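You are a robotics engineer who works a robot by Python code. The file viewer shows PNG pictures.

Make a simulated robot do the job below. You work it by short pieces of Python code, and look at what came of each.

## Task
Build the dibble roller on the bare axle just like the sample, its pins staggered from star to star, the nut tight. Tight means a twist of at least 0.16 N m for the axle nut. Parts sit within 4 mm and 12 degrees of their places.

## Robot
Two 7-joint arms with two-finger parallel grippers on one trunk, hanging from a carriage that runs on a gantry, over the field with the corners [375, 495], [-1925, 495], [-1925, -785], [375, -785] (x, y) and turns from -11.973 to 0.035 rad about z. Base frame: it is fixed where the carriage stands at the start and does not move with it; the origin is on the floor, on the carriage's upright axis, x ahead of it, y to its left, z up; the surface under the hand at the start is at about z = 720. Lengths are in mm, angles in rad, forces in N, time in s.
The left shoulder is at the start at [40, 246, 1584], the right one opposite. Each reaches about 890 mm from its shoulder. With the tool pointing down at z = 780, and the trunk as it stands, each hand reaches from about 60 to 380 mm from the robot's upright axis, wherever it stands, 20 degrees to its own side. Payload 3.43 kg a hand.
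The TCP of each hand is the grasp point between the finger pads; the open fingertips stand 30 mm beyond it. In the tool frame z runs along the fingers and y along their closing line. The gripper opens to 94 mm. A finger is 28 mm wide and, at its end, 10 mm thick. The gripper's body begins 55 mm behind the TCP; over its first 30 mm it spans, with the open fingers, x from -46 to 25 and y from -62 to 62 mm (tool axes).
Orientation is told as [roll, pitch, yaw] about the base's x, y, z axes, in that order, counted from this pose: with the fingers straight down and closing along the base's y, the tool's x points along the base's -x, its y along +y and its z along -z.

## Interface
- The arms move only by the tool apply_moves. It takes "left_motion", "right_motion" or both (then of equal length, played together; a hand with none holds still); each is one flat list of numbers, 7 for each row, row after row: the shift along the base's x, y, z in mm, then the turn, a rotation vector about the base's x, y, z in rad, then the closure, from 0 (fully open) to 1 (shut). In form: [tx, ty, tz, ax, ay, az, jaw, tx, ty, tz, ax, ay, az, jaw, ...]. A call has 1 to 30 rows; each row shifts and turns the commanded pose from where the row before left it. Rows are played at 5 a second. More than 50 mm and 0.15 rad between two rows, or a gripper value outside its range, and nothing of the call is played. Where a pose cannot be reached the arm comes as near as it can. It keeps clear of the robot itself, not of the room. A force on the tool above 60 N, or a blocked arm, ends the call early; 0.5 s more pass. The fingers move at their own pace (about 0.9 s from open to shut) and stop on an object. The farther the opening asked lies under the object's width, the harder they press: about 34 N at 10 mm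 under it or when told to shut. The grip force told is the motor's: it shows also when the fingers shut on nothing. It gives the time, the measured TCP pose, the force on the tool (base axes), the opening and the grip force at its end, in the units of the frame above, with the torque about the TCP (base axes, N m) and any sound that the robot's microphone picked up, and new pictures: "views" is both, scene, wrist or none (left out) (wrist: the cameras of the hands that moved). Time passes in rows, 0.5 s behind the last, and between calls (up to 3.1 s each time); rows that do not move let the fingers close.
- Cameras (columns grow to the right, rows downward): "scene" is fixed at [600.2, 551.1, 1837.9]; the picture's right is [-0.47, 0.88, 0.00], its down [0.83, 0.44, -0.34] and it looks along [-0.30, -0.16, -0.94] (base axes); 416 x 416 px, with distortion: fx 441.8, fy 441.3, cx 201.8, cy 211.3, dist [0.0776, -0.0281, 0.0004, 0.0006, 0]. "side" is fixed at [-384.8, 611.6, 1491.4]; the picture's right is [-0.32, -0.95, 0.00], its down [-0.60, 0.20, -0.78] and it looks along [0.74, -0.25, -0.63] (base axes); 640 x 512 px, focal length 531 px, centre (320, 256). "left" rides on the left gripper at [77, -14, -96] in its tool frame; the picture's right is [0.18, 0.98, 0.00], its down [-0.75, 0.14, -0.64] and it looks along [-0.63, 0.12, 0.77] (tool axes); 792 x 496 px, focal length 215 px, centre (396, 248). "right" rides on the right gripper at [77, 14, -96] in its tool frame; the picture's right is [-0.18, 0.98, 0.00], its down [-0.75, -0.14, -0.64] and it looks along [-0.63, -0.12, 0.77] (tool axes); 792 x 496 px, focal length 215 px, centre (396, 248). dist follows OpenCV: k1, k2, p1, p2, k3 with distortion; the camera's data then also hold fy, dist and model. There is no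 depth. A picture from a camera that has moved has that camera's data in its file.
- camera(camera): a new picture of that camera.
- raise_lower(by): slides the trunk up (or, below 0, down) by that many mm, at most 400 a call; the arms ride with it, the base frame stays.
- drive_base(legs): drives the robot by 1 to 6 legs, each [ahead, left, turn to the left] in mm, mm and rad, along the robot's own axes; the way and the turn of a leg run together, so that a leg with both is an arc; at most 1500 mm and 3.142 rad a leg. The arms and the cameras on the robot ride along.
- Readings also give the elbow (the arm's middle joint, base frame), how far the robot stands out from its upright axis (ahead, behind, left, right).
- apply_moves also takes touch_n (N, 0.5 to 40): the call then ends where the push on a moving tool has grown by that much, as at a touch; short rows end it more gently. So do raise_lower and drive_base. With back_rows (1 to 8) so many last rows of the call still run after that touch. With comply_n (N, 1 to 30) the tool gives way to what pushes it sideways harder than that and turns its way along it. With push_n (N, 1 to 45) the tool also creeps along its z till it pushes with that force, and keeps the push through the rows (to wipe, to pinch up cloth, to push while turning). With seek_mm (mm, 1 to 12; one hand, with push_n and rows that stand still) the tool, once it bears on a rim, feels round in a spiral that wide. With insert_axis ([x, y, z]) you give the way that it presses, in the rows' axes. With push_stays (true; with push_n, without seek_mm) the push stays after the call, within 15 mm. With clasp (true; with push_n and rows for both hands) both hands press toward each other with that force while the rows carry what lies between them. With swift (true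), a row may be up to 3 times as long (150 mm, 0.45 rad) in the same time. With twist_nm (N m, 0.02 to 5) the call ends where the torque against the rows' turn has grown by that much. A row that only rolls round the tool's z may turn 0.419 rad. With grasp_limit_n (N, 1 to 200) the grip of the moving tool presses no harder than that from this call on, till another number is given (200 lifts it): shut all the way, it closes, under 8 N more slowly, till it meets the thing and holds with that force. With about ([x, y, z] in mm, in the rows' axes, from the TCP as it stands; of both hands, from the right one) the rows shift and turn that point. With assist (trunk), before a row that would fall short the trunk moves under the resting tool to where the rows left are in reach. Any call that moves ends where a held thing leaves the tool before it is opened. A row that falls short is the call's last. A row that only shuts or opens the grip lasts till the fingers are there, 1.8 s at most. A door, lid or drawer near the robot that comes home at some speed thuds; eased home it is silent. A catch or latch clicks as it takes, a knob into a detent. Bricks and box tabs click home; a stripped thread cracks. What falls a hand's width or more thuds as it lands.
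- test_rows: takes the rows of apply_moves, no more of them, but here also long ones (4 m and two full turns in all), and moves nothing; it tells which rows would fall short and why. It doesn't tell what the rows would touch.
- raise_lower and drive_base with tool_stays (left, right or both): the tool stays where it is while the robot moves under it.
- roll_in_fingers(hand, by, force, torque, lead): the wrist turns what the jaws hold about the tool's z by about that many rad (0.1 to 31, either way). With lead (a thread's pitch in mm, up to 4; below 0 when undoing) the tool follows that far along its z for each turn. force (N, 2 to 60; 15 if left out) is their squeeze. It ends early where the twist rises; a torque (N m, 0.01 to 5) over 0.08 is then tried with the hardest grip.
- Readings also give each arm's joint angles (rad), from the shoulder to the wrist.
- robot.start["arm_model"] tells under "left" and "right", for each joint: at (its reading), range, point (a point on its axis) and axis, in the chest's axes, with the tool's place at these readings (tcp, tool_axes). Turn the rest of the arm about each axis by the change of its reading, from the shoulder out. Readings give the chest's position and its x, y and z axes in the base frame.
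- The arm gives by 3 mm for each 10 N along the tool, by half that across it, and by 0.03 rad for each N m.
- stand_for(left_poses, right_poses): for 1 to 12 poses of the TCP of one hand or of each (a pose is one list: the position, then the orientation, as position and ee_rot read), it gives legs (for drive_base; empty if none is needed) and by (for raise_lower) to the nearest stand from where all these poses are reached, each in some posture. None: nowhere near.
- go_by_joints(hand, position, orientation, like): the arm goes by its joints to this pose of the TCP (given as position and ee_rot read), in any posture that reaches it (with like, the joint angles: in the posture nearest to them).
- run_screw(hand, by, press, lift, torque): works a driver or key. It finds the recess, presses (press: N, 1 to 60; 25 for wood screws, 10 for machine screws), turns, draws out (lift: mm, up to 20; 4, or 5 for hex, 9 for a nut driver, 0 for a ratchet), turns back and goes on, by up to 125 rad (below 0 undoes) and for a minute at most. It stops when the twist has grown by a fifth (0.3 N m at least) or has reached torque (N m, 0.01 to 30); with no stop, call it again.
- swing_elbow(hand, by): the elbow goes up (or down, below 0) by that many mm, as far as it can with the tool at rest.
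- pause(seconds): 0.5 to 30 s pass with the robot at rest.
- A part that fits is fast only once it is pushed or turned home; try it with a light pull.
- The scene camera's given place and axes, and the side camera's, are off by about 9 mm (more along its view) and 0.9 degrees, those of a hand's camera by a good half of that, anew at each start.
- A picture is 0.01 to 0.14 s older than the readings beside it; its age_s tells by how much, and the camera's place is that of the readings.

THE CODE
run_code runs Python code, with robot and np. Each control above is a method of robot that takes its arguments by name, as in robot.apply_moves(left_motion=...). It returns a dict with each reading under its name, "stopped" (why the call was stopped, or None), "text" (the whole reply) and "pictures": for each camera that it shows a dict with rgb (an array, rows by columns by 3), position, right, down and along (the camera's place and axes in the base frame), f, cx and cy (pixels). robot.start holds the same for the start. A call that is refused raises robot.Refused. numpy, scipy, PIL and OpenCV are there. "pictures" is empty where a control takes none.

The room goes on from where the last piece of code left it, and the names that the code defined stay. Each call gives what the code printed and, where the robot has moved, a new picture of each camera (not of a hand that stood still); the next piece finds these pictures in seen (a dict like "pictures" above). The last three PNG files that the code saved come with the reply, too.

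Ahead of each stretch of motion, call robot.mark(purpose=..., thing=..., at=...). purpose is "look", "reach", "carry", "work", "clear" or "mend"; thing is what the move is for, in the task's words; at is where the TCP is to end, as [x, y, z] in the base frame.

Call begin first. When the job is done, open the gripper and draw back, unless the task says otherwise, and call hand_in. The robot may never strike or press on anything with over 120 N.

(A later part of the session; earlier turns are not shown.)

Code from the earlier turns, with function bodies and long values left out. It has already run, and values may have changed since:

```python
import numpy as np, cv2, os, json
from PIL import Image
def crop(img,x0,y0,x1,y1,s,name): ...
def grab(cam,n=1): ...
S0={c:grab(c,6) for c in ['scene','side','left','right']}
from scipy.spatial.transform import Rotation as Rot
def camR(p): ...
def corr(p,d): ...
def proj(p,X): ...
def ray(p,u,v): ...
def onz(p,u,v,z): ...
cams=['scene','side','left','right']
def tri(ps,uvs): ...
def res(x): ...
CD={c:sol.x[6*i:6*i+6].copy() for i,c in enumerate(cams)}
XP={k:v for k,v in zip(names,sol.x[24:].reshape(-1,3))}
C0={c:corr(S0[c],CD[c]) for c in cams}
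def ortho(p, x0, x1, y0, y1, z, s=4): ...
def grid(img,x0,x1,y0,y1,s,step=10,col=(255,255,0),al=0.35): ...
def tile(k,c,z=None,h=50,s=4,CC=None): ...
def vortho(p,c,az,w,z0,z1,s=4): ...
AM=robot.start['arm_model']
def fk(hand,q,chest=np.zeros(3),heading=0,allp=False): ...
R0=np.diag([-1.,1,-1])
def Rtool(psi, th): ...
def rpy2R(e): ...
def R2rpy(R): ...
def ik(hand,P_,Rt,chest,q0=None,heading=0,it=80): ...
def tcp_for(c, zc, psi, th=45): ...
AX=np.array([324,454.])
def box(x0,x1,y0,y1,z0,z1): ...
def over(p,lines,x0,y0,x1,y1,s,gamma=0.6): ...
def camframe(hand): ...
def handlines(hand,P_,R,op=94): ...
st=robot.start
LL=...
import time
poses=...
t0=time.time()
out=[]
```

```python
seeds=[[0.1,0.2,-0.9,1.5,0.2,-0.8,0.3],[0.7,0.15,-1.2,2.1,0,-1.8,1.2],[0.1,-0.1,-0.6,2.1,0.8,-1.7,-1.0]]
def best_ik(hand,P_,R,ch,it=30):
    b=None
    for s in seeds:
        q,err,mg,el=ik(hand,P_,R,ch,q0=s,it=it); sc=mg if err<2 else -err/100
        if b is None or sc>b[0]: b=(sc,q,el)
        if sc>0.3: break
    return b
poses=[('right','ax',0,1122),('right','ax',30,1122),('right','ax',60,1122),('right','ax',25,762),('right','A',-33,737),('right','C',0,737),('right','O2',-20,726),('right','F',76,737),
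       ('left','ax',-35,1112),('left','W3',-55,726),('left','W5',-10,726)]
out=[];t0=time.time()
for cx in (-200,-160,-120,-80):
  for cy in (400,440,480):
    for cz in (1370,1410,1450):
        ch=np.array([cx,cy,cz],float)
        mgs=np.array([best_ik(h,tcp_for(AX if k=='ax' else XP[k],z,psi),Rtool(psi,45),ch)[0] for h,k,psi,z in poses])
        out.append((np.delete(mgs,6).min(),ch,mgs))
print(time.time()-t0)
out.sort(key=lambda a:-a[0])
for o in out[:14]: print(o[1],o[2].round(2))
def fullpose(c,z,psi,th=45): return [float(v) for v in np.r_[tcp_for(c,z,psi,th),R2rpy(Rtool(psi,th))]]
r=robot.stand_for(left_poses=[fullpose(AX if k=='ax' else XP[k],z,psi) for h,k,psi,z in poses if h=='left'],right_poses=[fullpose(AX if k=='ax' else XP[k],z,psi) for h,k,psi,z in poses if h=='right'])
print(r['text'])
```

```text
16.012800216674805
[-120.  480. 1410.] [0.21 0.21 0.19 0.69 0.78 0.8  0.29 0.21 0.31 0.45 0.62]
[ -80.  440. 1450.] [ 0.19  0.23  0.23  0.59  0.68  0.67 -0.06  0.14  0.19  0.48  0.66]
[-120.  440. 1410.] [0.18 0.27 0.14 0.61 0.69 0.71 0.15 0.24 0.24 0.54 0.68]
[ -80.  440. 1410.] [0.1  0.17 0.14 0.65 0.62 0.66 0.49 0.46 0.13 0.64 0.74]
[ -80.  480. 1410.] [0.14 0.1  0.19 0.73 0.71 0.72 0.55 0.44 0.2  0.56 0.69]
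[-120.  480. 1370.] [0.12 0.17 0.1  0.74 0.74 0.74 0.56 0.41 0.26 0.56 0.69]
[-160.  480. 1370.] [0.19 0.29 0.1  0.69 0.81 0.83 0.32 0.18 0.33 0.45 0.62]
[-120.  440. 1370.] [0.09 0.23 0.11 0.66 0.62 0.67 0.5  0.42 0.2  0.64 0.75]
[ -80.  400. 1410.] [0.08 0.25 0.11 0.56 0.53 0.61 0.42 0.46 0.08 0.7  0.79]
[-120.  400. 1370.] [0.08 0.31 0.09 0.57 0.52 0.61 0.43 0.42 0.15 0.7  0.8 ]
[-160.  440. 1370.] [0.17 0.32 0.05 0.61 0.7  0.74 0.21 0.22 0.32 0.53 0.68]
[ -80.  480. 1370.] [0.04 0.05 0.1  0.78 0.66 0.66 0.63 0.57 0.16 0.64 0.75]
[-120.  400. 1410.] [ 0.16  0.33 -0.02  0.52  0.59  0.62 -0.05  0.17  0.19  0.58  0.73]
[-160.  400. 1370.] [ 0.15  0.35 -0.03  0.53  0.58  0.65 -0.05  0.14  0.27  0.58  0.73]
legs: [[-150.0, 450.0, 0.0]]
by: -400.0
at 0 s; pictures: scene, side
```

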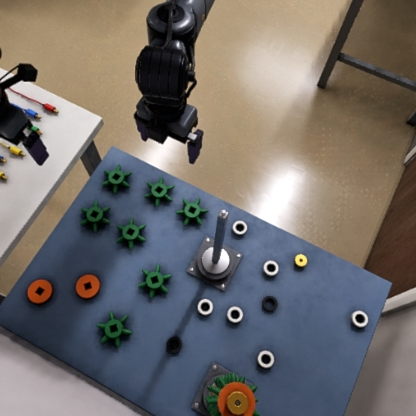

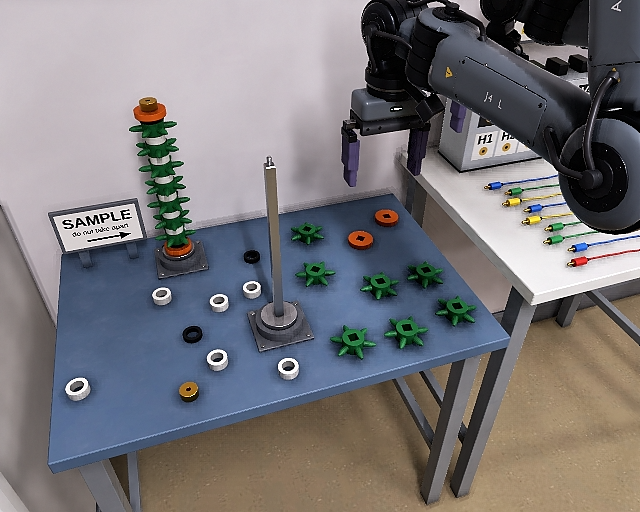

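```python
for cz in (1360,1340,1320,1300):
    ch=np.array([-120,470,cz],float)
    print(cz,[round(best_ik(h,tcp_for(XP[k],z,psi),Rtool(psi,45),ch,it=50)[0],2) for h,k,psi,z in [('right','O2',-20,726),('left','K1',-40,726),('left','K1',-35,726),('right','G',-16,737),('right','O1',-10,726)]])
LOG=[]; VIEWS=[]
last=robot.start
def state(r,show=True):
    global last
    last=r; LOG.append({k:v for k,v in r.items() if k not in('pictures',)})
    if show:
        print('t=%.1f stopped=%s'%(r['clock'],r['stopped']))
        for h in ('left','right'):
            if h+'_position' in r: print(' ',h,r[h+'_position'],r[h+'_ee_rot'],'F',r[h+'_ft_force'],'T',r[h+'_ft_torque'],'open',r[h+'_opening'],r[h+'_finger_force'],'q',r[h+'_joint angles'],'el',r[h+'_elbow'])
        print('  chest',r.get('chest position'))
    return r
def pose(h,r=None):
    r=r or last
    return np.array(r[h+'_position'],float),rpy2R(r[h+'_ee_rot'])
def snap(tag,cs=('left','right'),n=3):
    V={c:grab(c,n) for c in cs}
    for c in V:
        V[c]['cam']=c; V[c]['tag']=tag
        if c in('left','right'): V[c]['P'],V[c]['R']=pose(c); V[c]['op']=last[c+'_opening']
        VIEWS.append(V[c])
    return V
for c in cams:
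    S0[c]['cam']=c;S0[c]['tag']='s0'
    if c in('left','right'): S0[c]['P'],S0[c]['R']=pose(c); S0[c]['op']=94.
    VIEWS.append(S0[c])
robot.mark(purpose='reach',thing='orange end disc',at=[float(v) for v in tcp_for(XP['O2'],726,-20)])
r=state(robot.drive_base(legs=[[-120,470,0]],tool_stays='right'))
print(r['text'])
S1=snap('s1',cams)
```

```text
1360 [np.float64(0.59), np.float64(-0.16), np.float64(-0.13), np.float64(-0.06), np.float64(-0.13)]
1340 [np.float64(0.63), np.float64(0.15), np.float64(0.23), np.float64(0.36), np.float64(0.34)]
1320 [np.float64(0.66), np.float64(0.36), np.float64(0.37), np.float64(0.41), np.float64(0.57)]
1300 [np.float64(0.68), np.float64(0.42), np.float64(0.42), np.float64(0.45), np.float64(0.71)]
t=10.1 stopped=None
  left [134.0, 765.3, 1107.1] [0.001, -0.001, 0.0] F [0.4, 0.7, -0.1] T [-0.01, -0.03, 0.01] open 94.0 0.1 q [-0.522, -0.021, 0.108, 2.236, 0.25, -1.719, -0.353] el [-217.0, 710.2, 1273.5]
  right [391.3, 34.1, 1090.3] [0.001, -0.001, 0.001] F [-0.6, -0.2, -0.9] T [0.02, 0.01, 0.01] open 94.0 0.0 q [0.323, 0.12, 0.401, 1.326, -0.195, -1.672, -0.223] el [54.7, 169.2, 1273.6]
  chest [-119.5, 467.3, 1584.7]
clock: 10.1
left_position: [134.0, 765.3, 1107.1]
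left_ee_rot: [0.001, -0.001, 0.0]
left_ft_force: [0.4, 0.7, -0.1]
left_ft_torque: [-0.01, -0.03, 0.01]
left_opening: 94.0
left_finger_force: 0.1
left_joint angles: [-0.522, -0.021, 0.108, 2.236, 0.25, -1.719, -0.353]
left_elbow: [-217.0, 710.2, 1273.5]
right_position: [391.3, 34.1, 1090.3]
right_ee_rot: [0.001, -0.001, 0.001]
right_ft_force: [-0.6, -0.2, -0.9]
right_ft_torque: [0.02, 0.01, 0.01]
right_opening: 94.0
right_finger_force: 0.0
right_joint angles: [0.323, 0.12, 0.401, 1.326, -0.195, -1.672, -0.223]
right_elbow: [54.7, 169.2, 1273.6]
trunk travel left (down, up): [-737.0, 44.0]
robot x, y, heading: [-116.5, 464.6, 0.004]
stands out: [556.0, 168.0, 360.0, 494.0]
chest position: [-119.5, 467.3, 1584.7]
chest axes: [[1.0, 0.0, -0.0001], [0.0, 1.0, -0.0002], [0.0001, 0.0002, 1.0]]
at 10 s; pictures: scene, right, left, side
```

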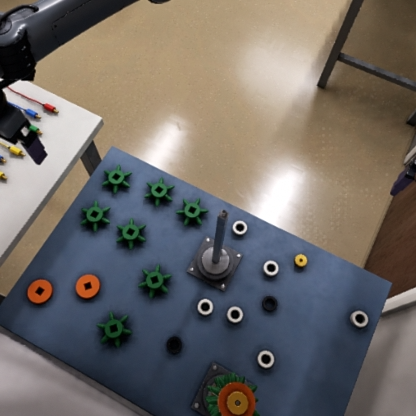

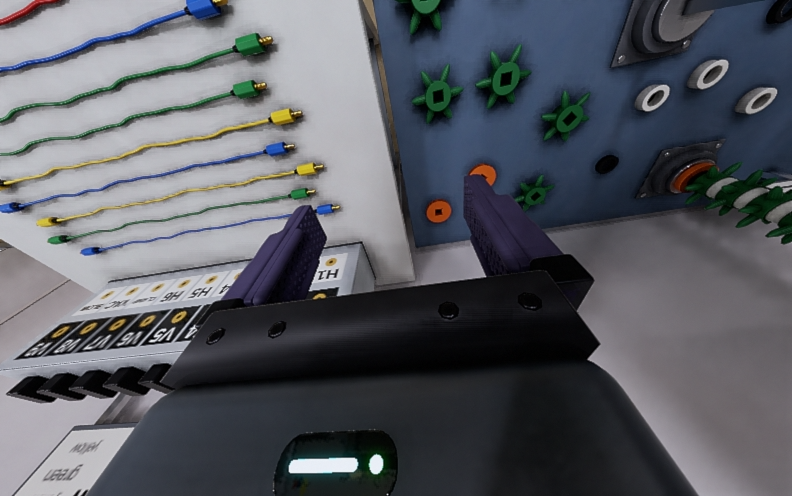

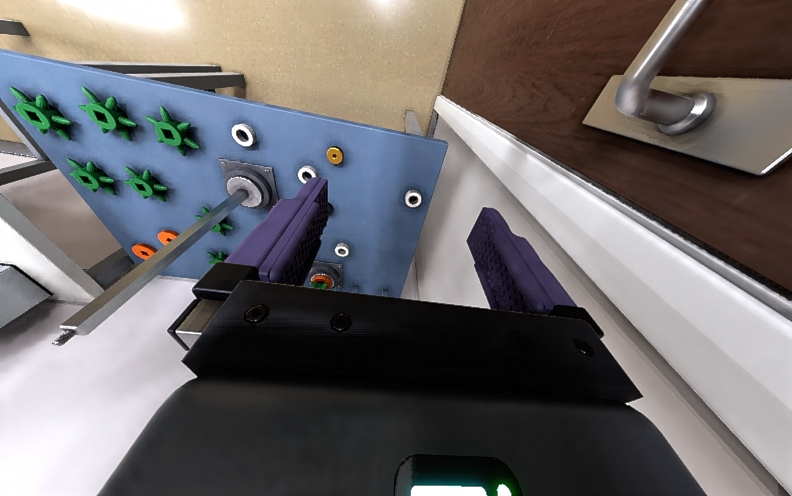

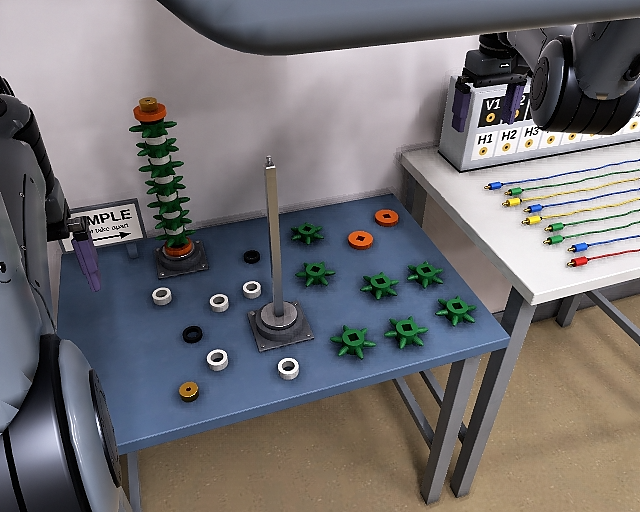

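```python
from scipy.interpolate import PchipInterpolator, BSpline
CMD={h:pose(h) for h in ('left','right')}; JAW={'left':94.,'right':94.}
def psith(R):
    y=R[:,1]; psi=np.degrees(np.arctan2(-y[0],y[1])); z=R[:,2]
    return psi,np.degrees(np.arctan2(z[0]*np.cos(np.radians(psi))+z[1]*np.sin(np.radians(psi)),-z[2]))
def curve(h,wps,start=None):
    # wps: list of (P,psi,th,opening); rounded path through the control points (quadratic B-spline)
    P0,Rs=start or CMD[h]; a,b=psith(Rs)
    Q=np.array([np.r_[P0,a,b,JAW[h]]]+[np.r_[w[0],w[1],w[2],w[3]] for w in wps])
    n=len(Q);k=min(2,n-1); t=np.r_[np.zeros(k),np.linspace(0,1,n-k+1),np.ones(k)]
    D=BSpline(t,Q,k)(np.linspace(0,1,600))
    ds=np.maximum(np.linalg.norm(np.diff(D[:,:3],axis=0),axis=1)/46,np.radians(np.linalg.norm(np.diff(D[:,3:5],axis=0),axis=1))/0.135)+1e-9
    return D,np.r_[0,np.cumsum(ds)],Rs@Rtool(a,b).T
def ease(n,na=2.):
    t=(np.arange(n)+.5); v=np.minimum(1,np.minimum(t/na,(n-t)/na)); return np.cumsum(v)/v.sum()
def plan(paths,speed=1.,nmin=1,lag=None):
    cs={h:curve(h,w) for h,w in paths.items()}
    n=max(nmin,max(int(np.ceil(c[1][-1]/speed+2)) for c in cs.values()))
    out={};ends={};tr={}
    for h,(D,s,E) in cs.items():
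        u=ease(n)*s[-1]; Q=np.stack([np.interp(u,s,D[:,j]) for j in range(6)],1)
        P_,R=CMD[h]; rows=[]; tr[h]=[]
        for q in Q:
            Rn=Rtool(q[3],q[4]); rows.append(np.r_[q[:3]-P_,Rot.from_matrix(Rn@R.T).as_rotvec(),np.clip(1-q[5]/94,0,1)]); P_,R=q[:3],Rn; tr[h].append((P_,R,q[5]))
        out[h+'_motion']=[float(v) for v in np.ravel(rows)]; ends[h]=(P_.copy(),R,Q[-1,5])
    return out,ends,tr
def test(paths,**k):
    m,e,tr=plan(paths,**k); print('rows',len(list(m.values())[0])//7); r=robot.test_rows(**m); print(r['text']); return tr
def go(paths,speed=1.,nmin=1,show=True,**kw):
    m,e,tr=plan(paths,speed,nmin)
    r=state(robot.apply_moves(**m,**kw),show)
    for h in e:
        JAW[h]=e[h][2]
        CMD[h]=pose(h) if r['stopped'] else e[h][:2]
        P_,R=pose(h)
        print('  ',h,'reading-cmd',(P_-e[h][0]).round(1),Rot.from_matrix(R@e[h][1].T).as_rotvec().round(4))
    extra=[l for l in r['text'].split('\n') if not any(l.startswith(s) for s in ('clock','left_','right_','trunk travel','robot x','stands out','chest'))]
    if extra: print('  TEXT:',extra)
    return r
def mark(p,thing,at): robot.mark(purpose=p,thing=thing,at=[round(float(v),1) for v in at])
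up=np.array([0,0,1.])
# clearance of the hand and forearm from the axle and the sample
def handpts(h,P_,R,op):
    pts=[]
    for sg in (1,-1):
        pts+=[[x,sg*(op/2+y),z] for x in(-14,14) for y in (0,12) for z in np.linspace(-55,30,6)]
    pts+=[[x,y,z] for x in(-25,0,25) for y in np.linspace(-52,52,7) for z in(-55,-80,-110)]
    pts+=[[-46,y,z] for y in(-15,0,15) for z in(-65,-100)]
    pts+=[[45*np.cos(a),48*np.sin(a),z] for a in np.linspace(0,6.28,12,endpoint=False) for z in(-130,-160,-190,-225)]
    cp,cR=camframe(h); pts+=[cp+cR@np.array([x,y,z]) for x in(-14,14) for y in(-14,14) for z in(0,-30)]
    return np.array(pts,float)@R.T+P_
SAMPLE=np.array([592,613.5])
def clear(tr,stack=0):
    for h,T_ in tr.items():
        m=dict(axle=1e3,sample=1e3,white=1e3,table=1e3)
        for P_,R,op in T_:
            X=handpts(h,P_,R,op)
            def cyl(c,r,top): 
                d=np.linalg.norm(X[:,:2]-c,axis=1)-r; return np.min(np.hypot(np.maximum(d,0),np.maximum(X[:,2]-top,0)))
            m['axle']=min(m['axle'],cyl(AX,11,1102),cyl(AX,45,max(stack,760))); m['sample']=min(m['sample'],cyl(SAMPLE,46,1105))
            m['white']=min(m['white'],np.min(np.hypot(np.maximum(X[:,1]-30,0),np.maximum(X[:,2]-836,0)))); m['table']=min(m['table'],X[:,2].min()-724)
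        print(h,{k:round(float(v)) for k,v in m.items()})
    if len(tr)==2:
        print('hands',round(min(np.min(np.linalg.norm(handpts('left',*a)[:,None]-handpts('right',*b)[None],axis=2)) for a,b in zip(tr['left'],tr['right']))))
pO=tcp_for(XP['O2'],726,-20); pK=tcp_for(XP['K1'],726,-38)
paths={'right':[(pO+up*(260+70),-20,45,84)],'left':[(pK+up*(260+70),-38,45,60)]}
tr=test(paths); clear(tr)
print(onz(corr(S1['left'],CD['left']),690,112,1040))
```

```text
rows 13
every row is in reach
right {'axle': 166, 'sample': 310, 'white': 221, 'table': 331}
left {'axle': 73, 'sample': 51, 'white': 453, 'table': 332}
hands 152
[  45.581  933.727 1040.   ]
at 10 s; pictures: scene, side
```

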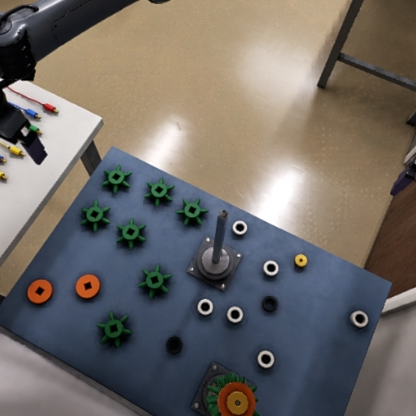

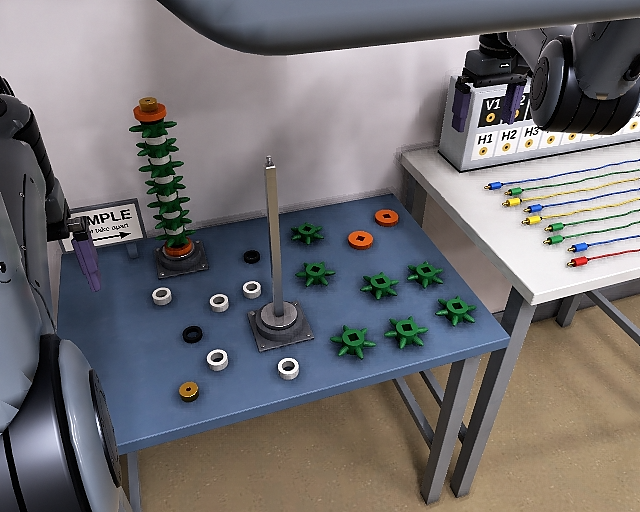

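```python
mark('reach','orange end disc (right hand) and black ring (left hand)',pO)
r=go(paths,speed=0.85)
S2=snap('s2',cams)
```

```text
t=13.7 stopped=None
  left [541.7, 466.2, 1085.9] [-0.006, -0.785, -0.659] F [-1.0, -0.8, 0.0] T [-0.02, -0.01, -0.01] open 63.8 0.1 q [0.463, -0.206, -0.075, 0.935, -0.312, -0.705, -0.264] el [98.4, 643.0, 1300.1]
  right [515.4, 206.1, 1088.1] [-0.004, -0.782, -0.35] F [0.2, -0.2, 0.8] T [0.02, 0.03, -0.01] open 89.0 0.1 q [0.267, 0.038, -0.239, 1.279, 0.468, -0.803, 0.147] el [40.9, 216.6, 1267.4]
  chest [-119.4, 467.4, 1584.5]
   right reading-cmd [-1.4  0.7  1. ] [-0.002  0.004 -0.004]
   left reading-cmd [ 2.2  0.  -1.2] [-0.003  0.003 -0.   ]
  TEXT: ["left joints allow a turn about the tool's z of: [5.061, -0.175]", "right joints allow a turn about the tool's z of: [0.698, -5.934]"]
at 14 s; pictures: scene, right, left, side
```

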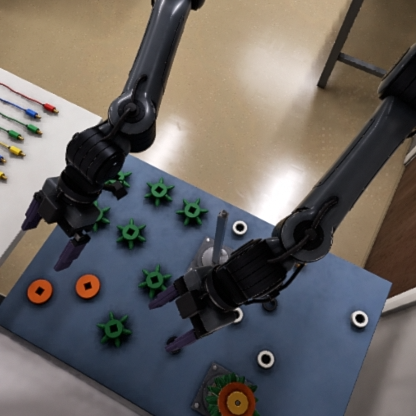

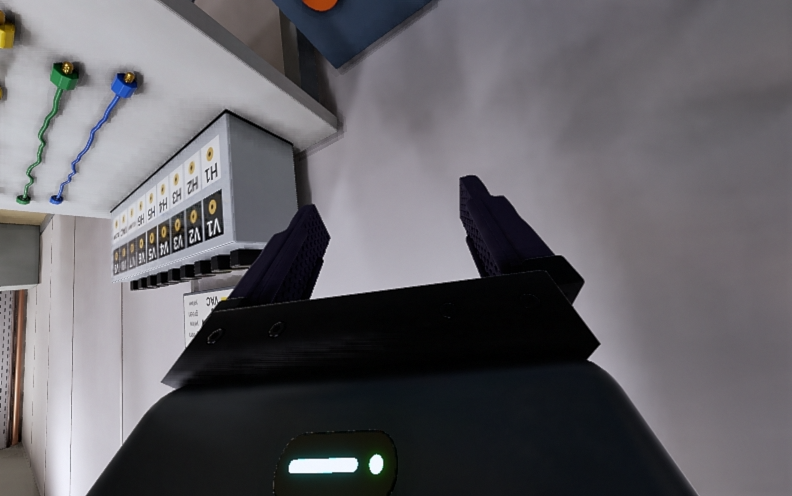

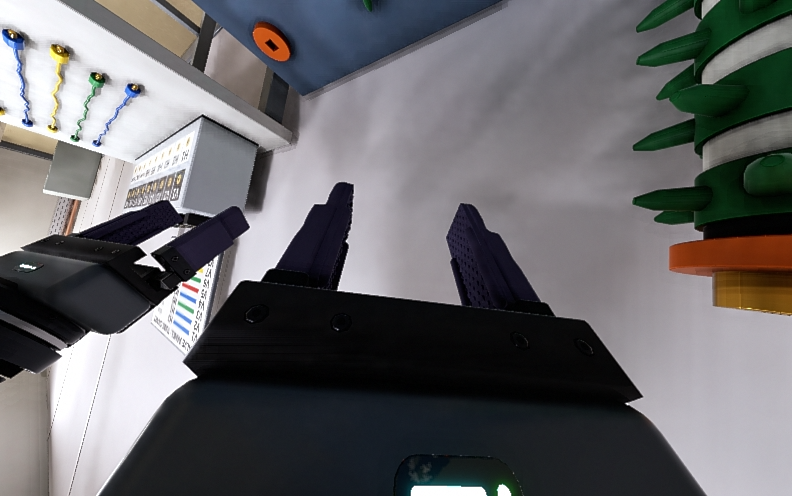

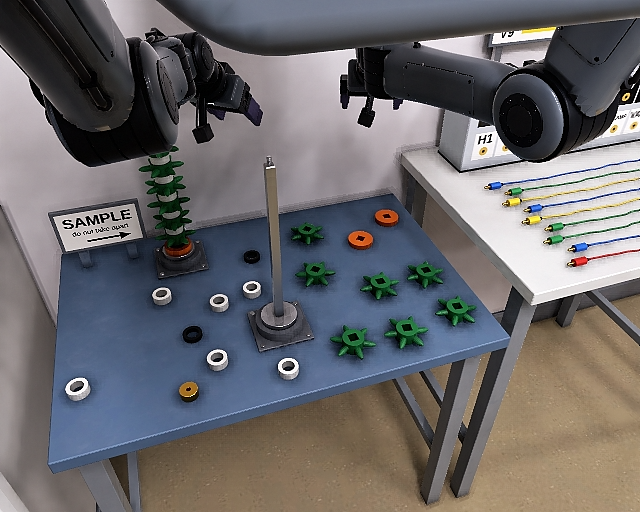

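```python
def trunk(by,**kw):
    z0=last['chest position'][2]
    r=state(robot.raise_lower(by=by,**kw))
    for h in CMD:
        if kw.get('tool_stays') in (h,'both'): continue
        CMD[h]=(CMD[h][0]+up*by,CMD[h][1]) if not r['stopped'] else pose(h)
        print('  ',h,'reading-cmd',(pose(h)[0]-CMD[h][0]).round(1))
    return r
r=trunk(-260)
S3=snap('s3',cams)
```

```text
t=17.3 stopped=None
  left [541.2, 466.3, 827.4] [-0.006, -0.785, -0.659] F [0.4, 0.7, 1.0] T [-0.04, -0.01, -0.01] open 59.8 0.1 q [0.463, -0.206, -0.075, 0.934, -0.311, -0.702, -0.265] el [99.0, 640.0, 1041.9]
  right [516.4, 206.1, 828.5] [-0.006, -0.785, -0.351] F [-0.1, 0.2, -0.9] T [-0.03, 0.01, 0.01] open 84.1 0.0 q [0.267, 0.038, -0.241, 1.278, 0.468, -0.801, 0.148] el [40.9, 216.5, 1004.5]
  chest [-118.2, 465.6, 1324.5]
   left reading-cmd [1.7 0.1 0.3]
   right reading-cmd [-0.4  0.7  1.4]
at 17 s; pictures: scene, right, left, side
```

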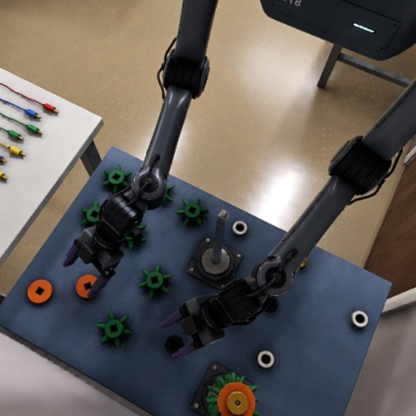

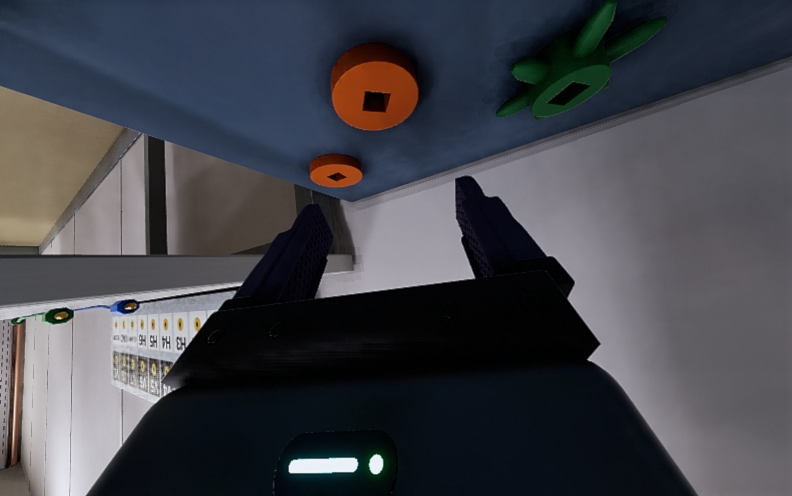

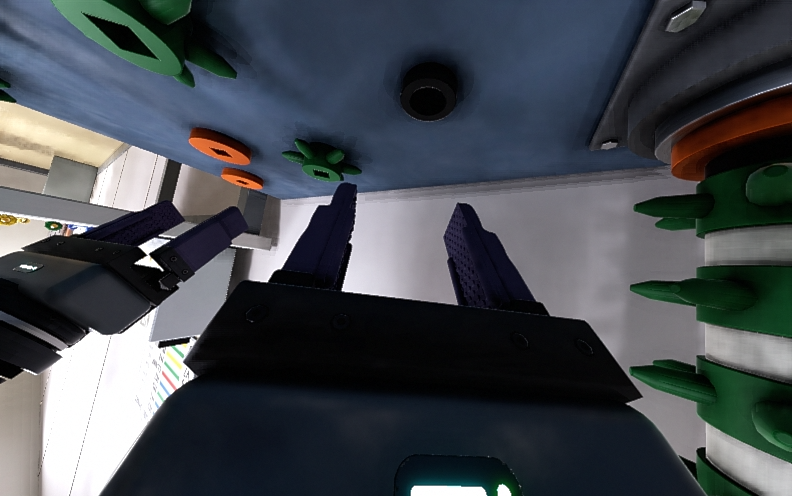

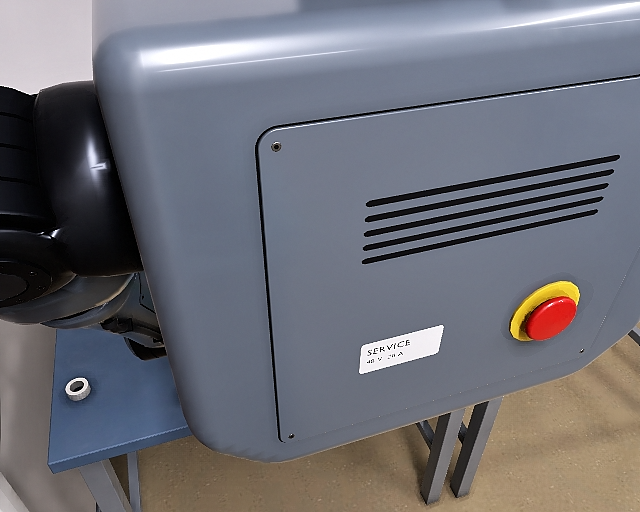

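```python
def zoom(p,x0,y0,x1,y1,s,g=0.6,step=10):
    im=cv2.resize(np.ascontiguousarray(p['rgb'][y0:y1,x0:x1]),None,fx=s,fy=s,interpolation=cv2.INTER_CUBIC)
    im=(255*(im/255.)**g).astype(np.uint8)
    for u in range((x0//step+1)*step,x1,step):
        cv2.line(im,(int((u-x0)*s),0),(int((u-x0)*s),6),(255,255,0),1)
        if u%(2*step)==0: cv2.putText(im,str(u),(int((u-x0)*s)-12,18),0,0.4,(255,255,0),1)
    for v in range((y0//step+1)*step,y1,step):
        cv2.line(im,(0,int((v-y0)*s)),(6,int((v-y0)*s)),(255,255,0),1)
        if v%(2*step)==0: cv2.putText(im,str(v),(8,int((v-y0)*s)+4),0,0.4,(255,255,0),1)
    return im
def save(im,n): Image.fromarray(im).save(n)
save(zoom(S3['right'],280,20,640,300,4.5,0.5),'a.png')
save(zoom(S3['left'],170,40,530,320,4.5,0.5),'b.png')
save(zoom(S2['left'],0,180,280,400,5.5,0.5),'c.png')
```

```text
at 17 s; pictures: a.png, b.png, c.png
```

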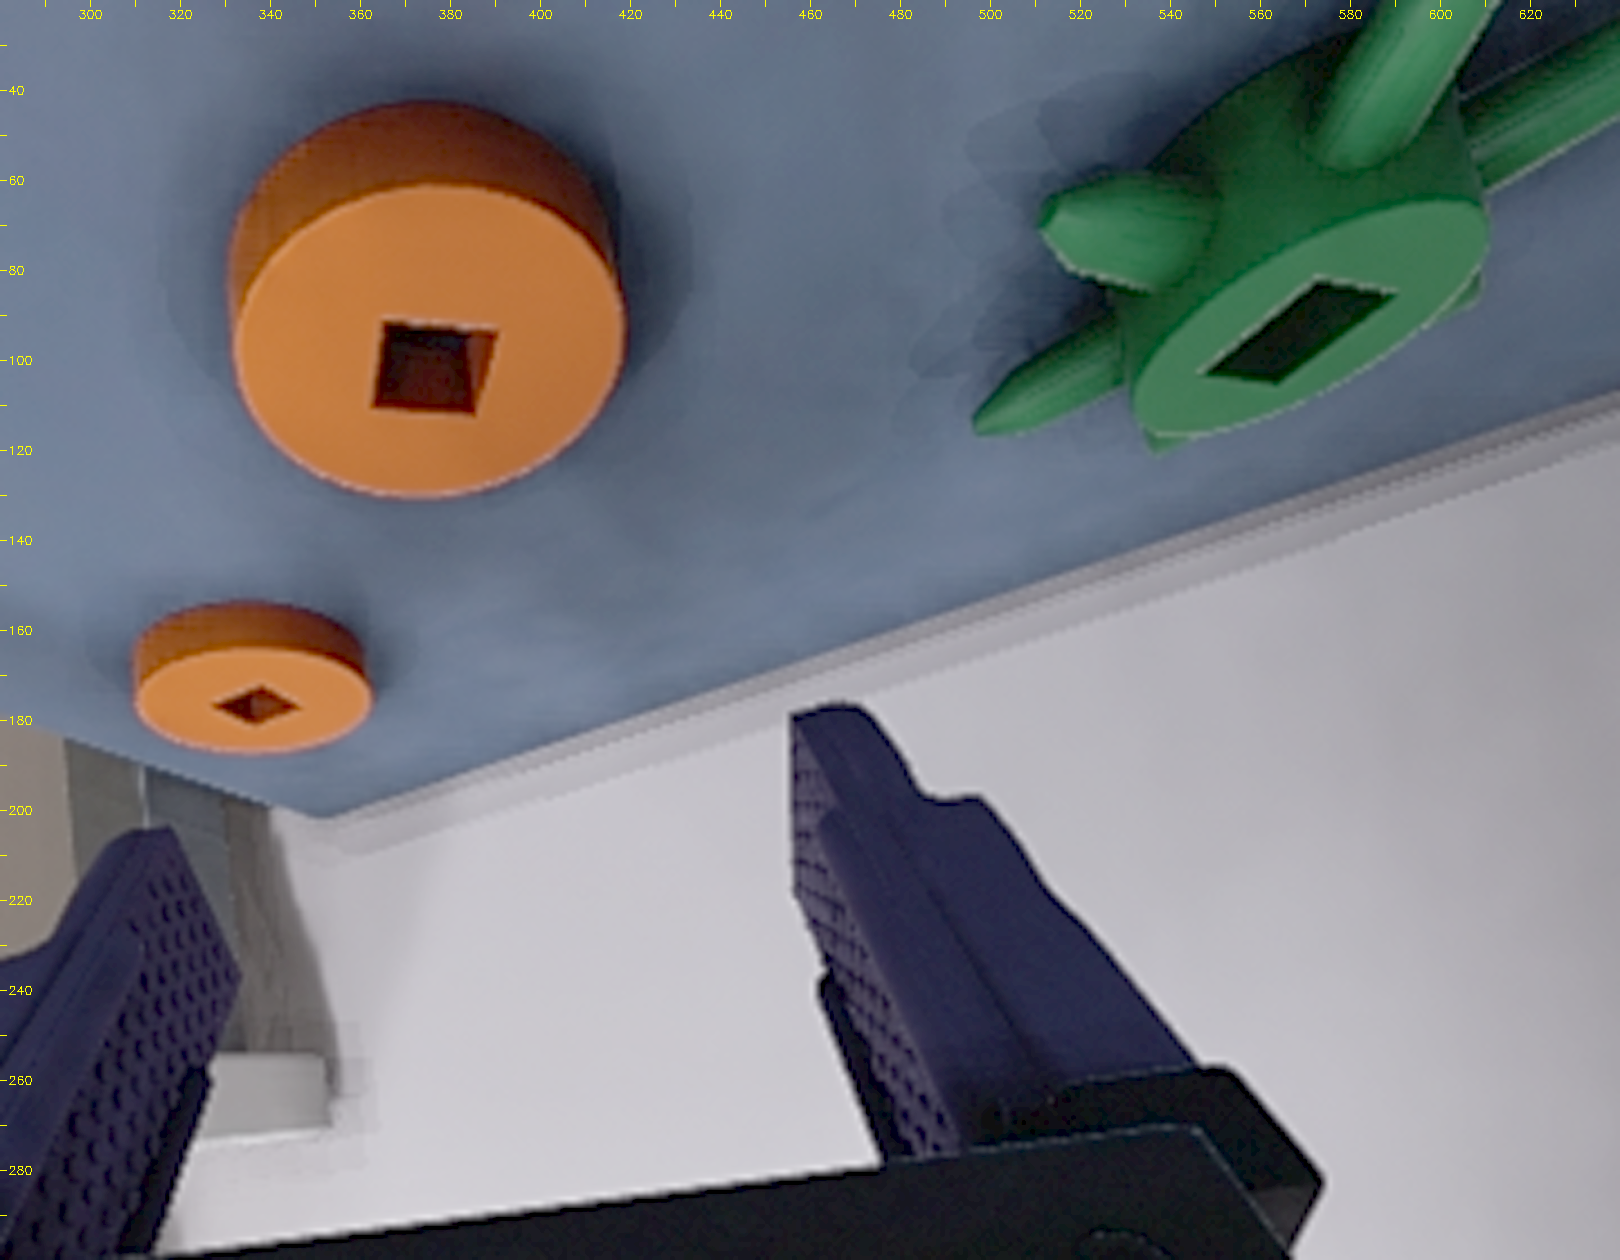

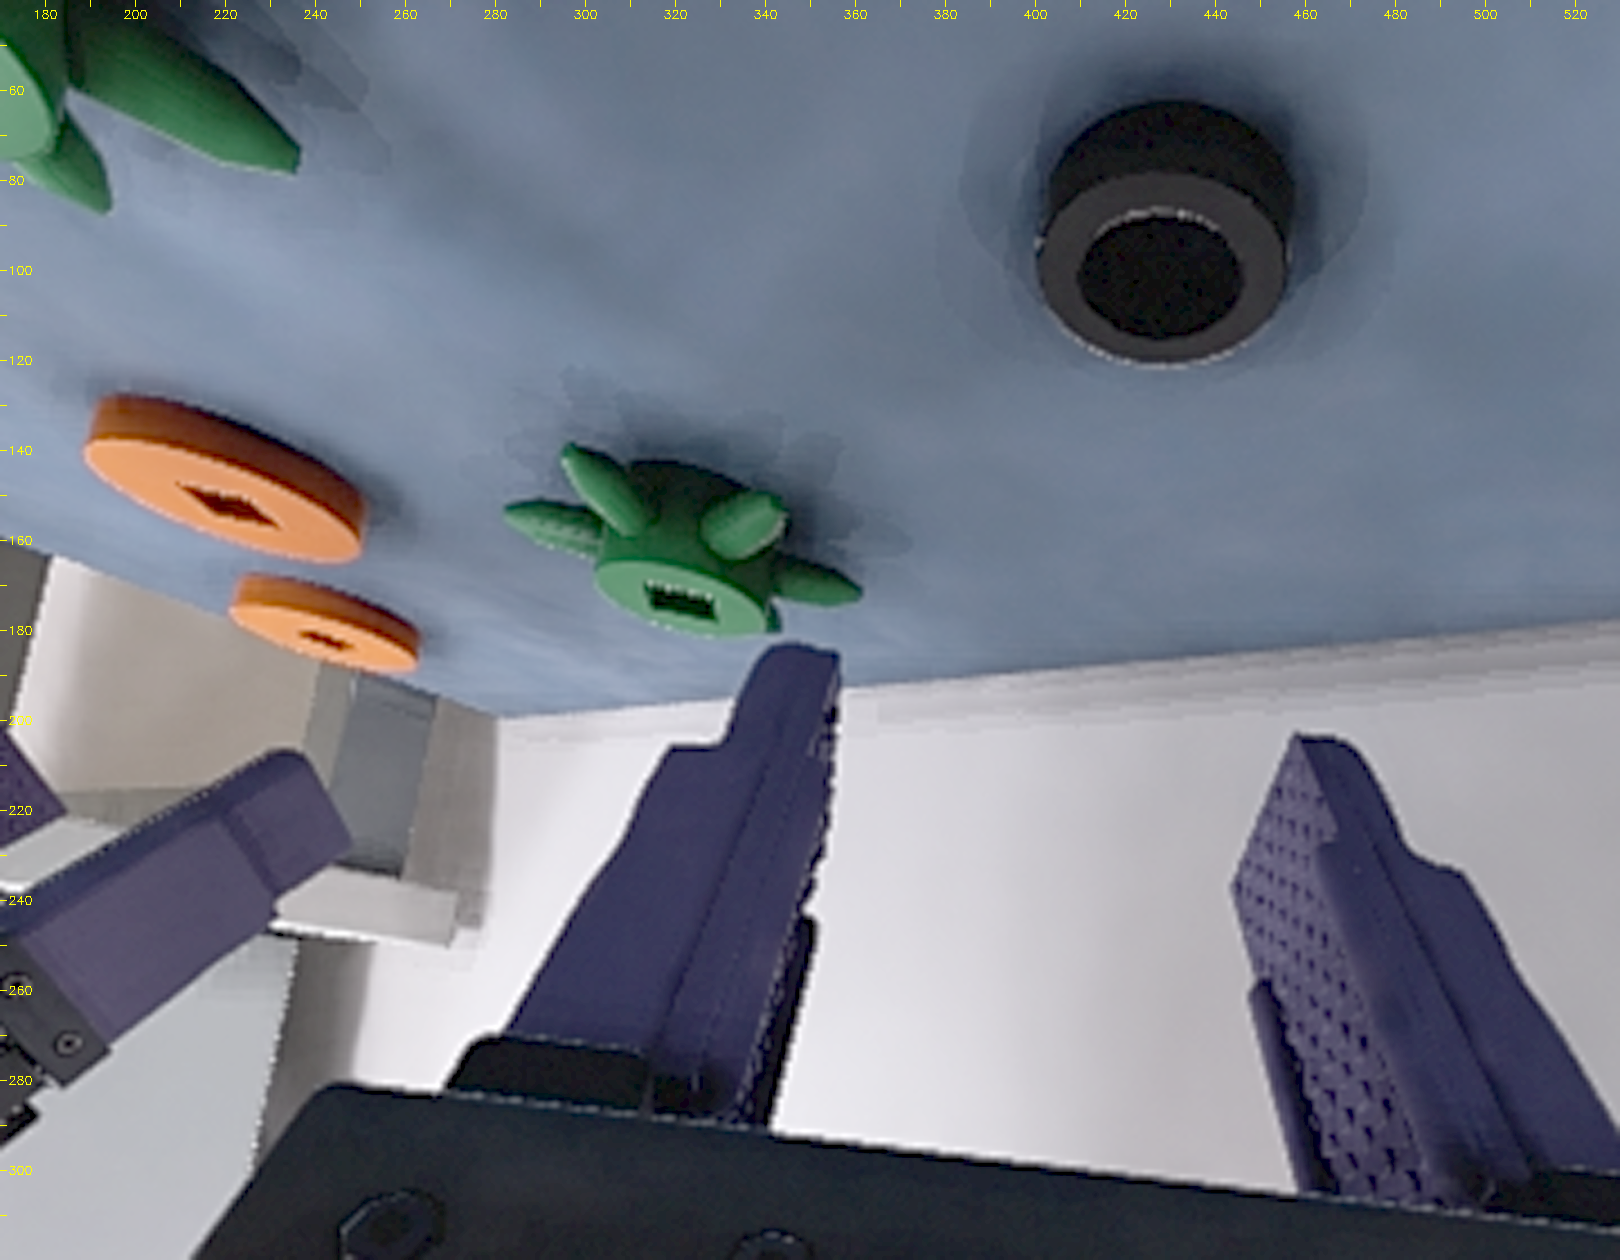

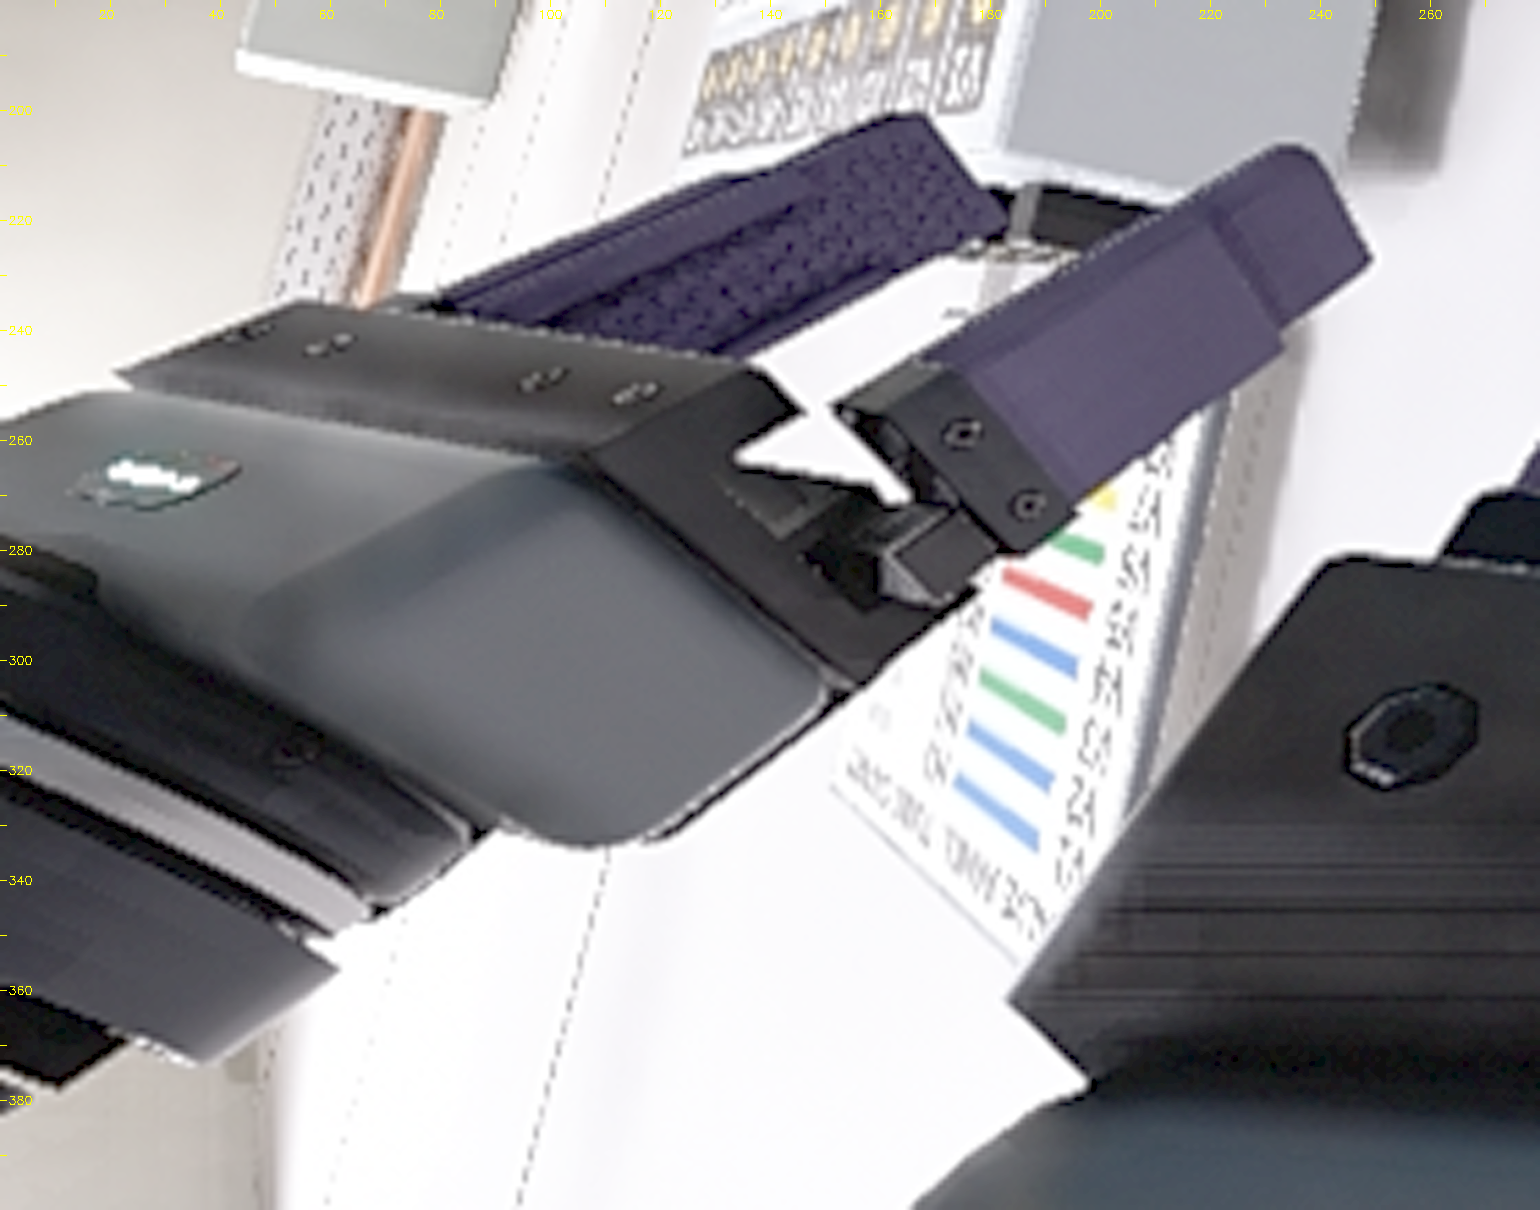

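```python
save(np.hstack([zoom(S1['left'],300,165,360,255,9,0.5),zoom(S1['left'],455,190,515,280,9,0.5),zoom(S3['left'],140,180,200,270,9,0.5)]),'a.png')
save(zoom(S1['left'],0,70,440,360,3.6,0.8),'b.png')
save(np.hstack([zoom(S1['left'],45,305,115,355,12,0.8),zoom(S1['right'],285,190,345,240,12,0.5)]),'c.png')
for S in (S0,S1,S2,S3):
    for h in ('left','right'):
        p=S[h]; print(h,p['R'].T@(p['position']-p['P']),Rot.from_matrix(camframe(h)[1].T@p['R'].T@camR(p)).as_rotvec())
```

```text
left [ 77.503 -14.403 -96.792] [ 0.001 -0.     0.   ]
right [ 77.091  14.073 -95.463] [ 0.    -0.002  0.   ]
left [ 76.204 -14.304 -95.591] [ 0.001 -0.002  0.   ]
right [ 76.489  14.873 -96.562] [ 0.002 -0.001 -0.001]
left [ 76.439 -14.067 -97.076] [-0. -0. -0.]
right [ 76.502  15.468 -96.06 ] [-0.     0.    -0.001]
left [ 77.387 -15.161 -94.907] [-0.002 -0.    -0.   ]
right [ 76.55   14.663 -96.653] [ 0.002  0.001 -0.   ]
at 17 s; pictures: a.png, b.png, c.png
```

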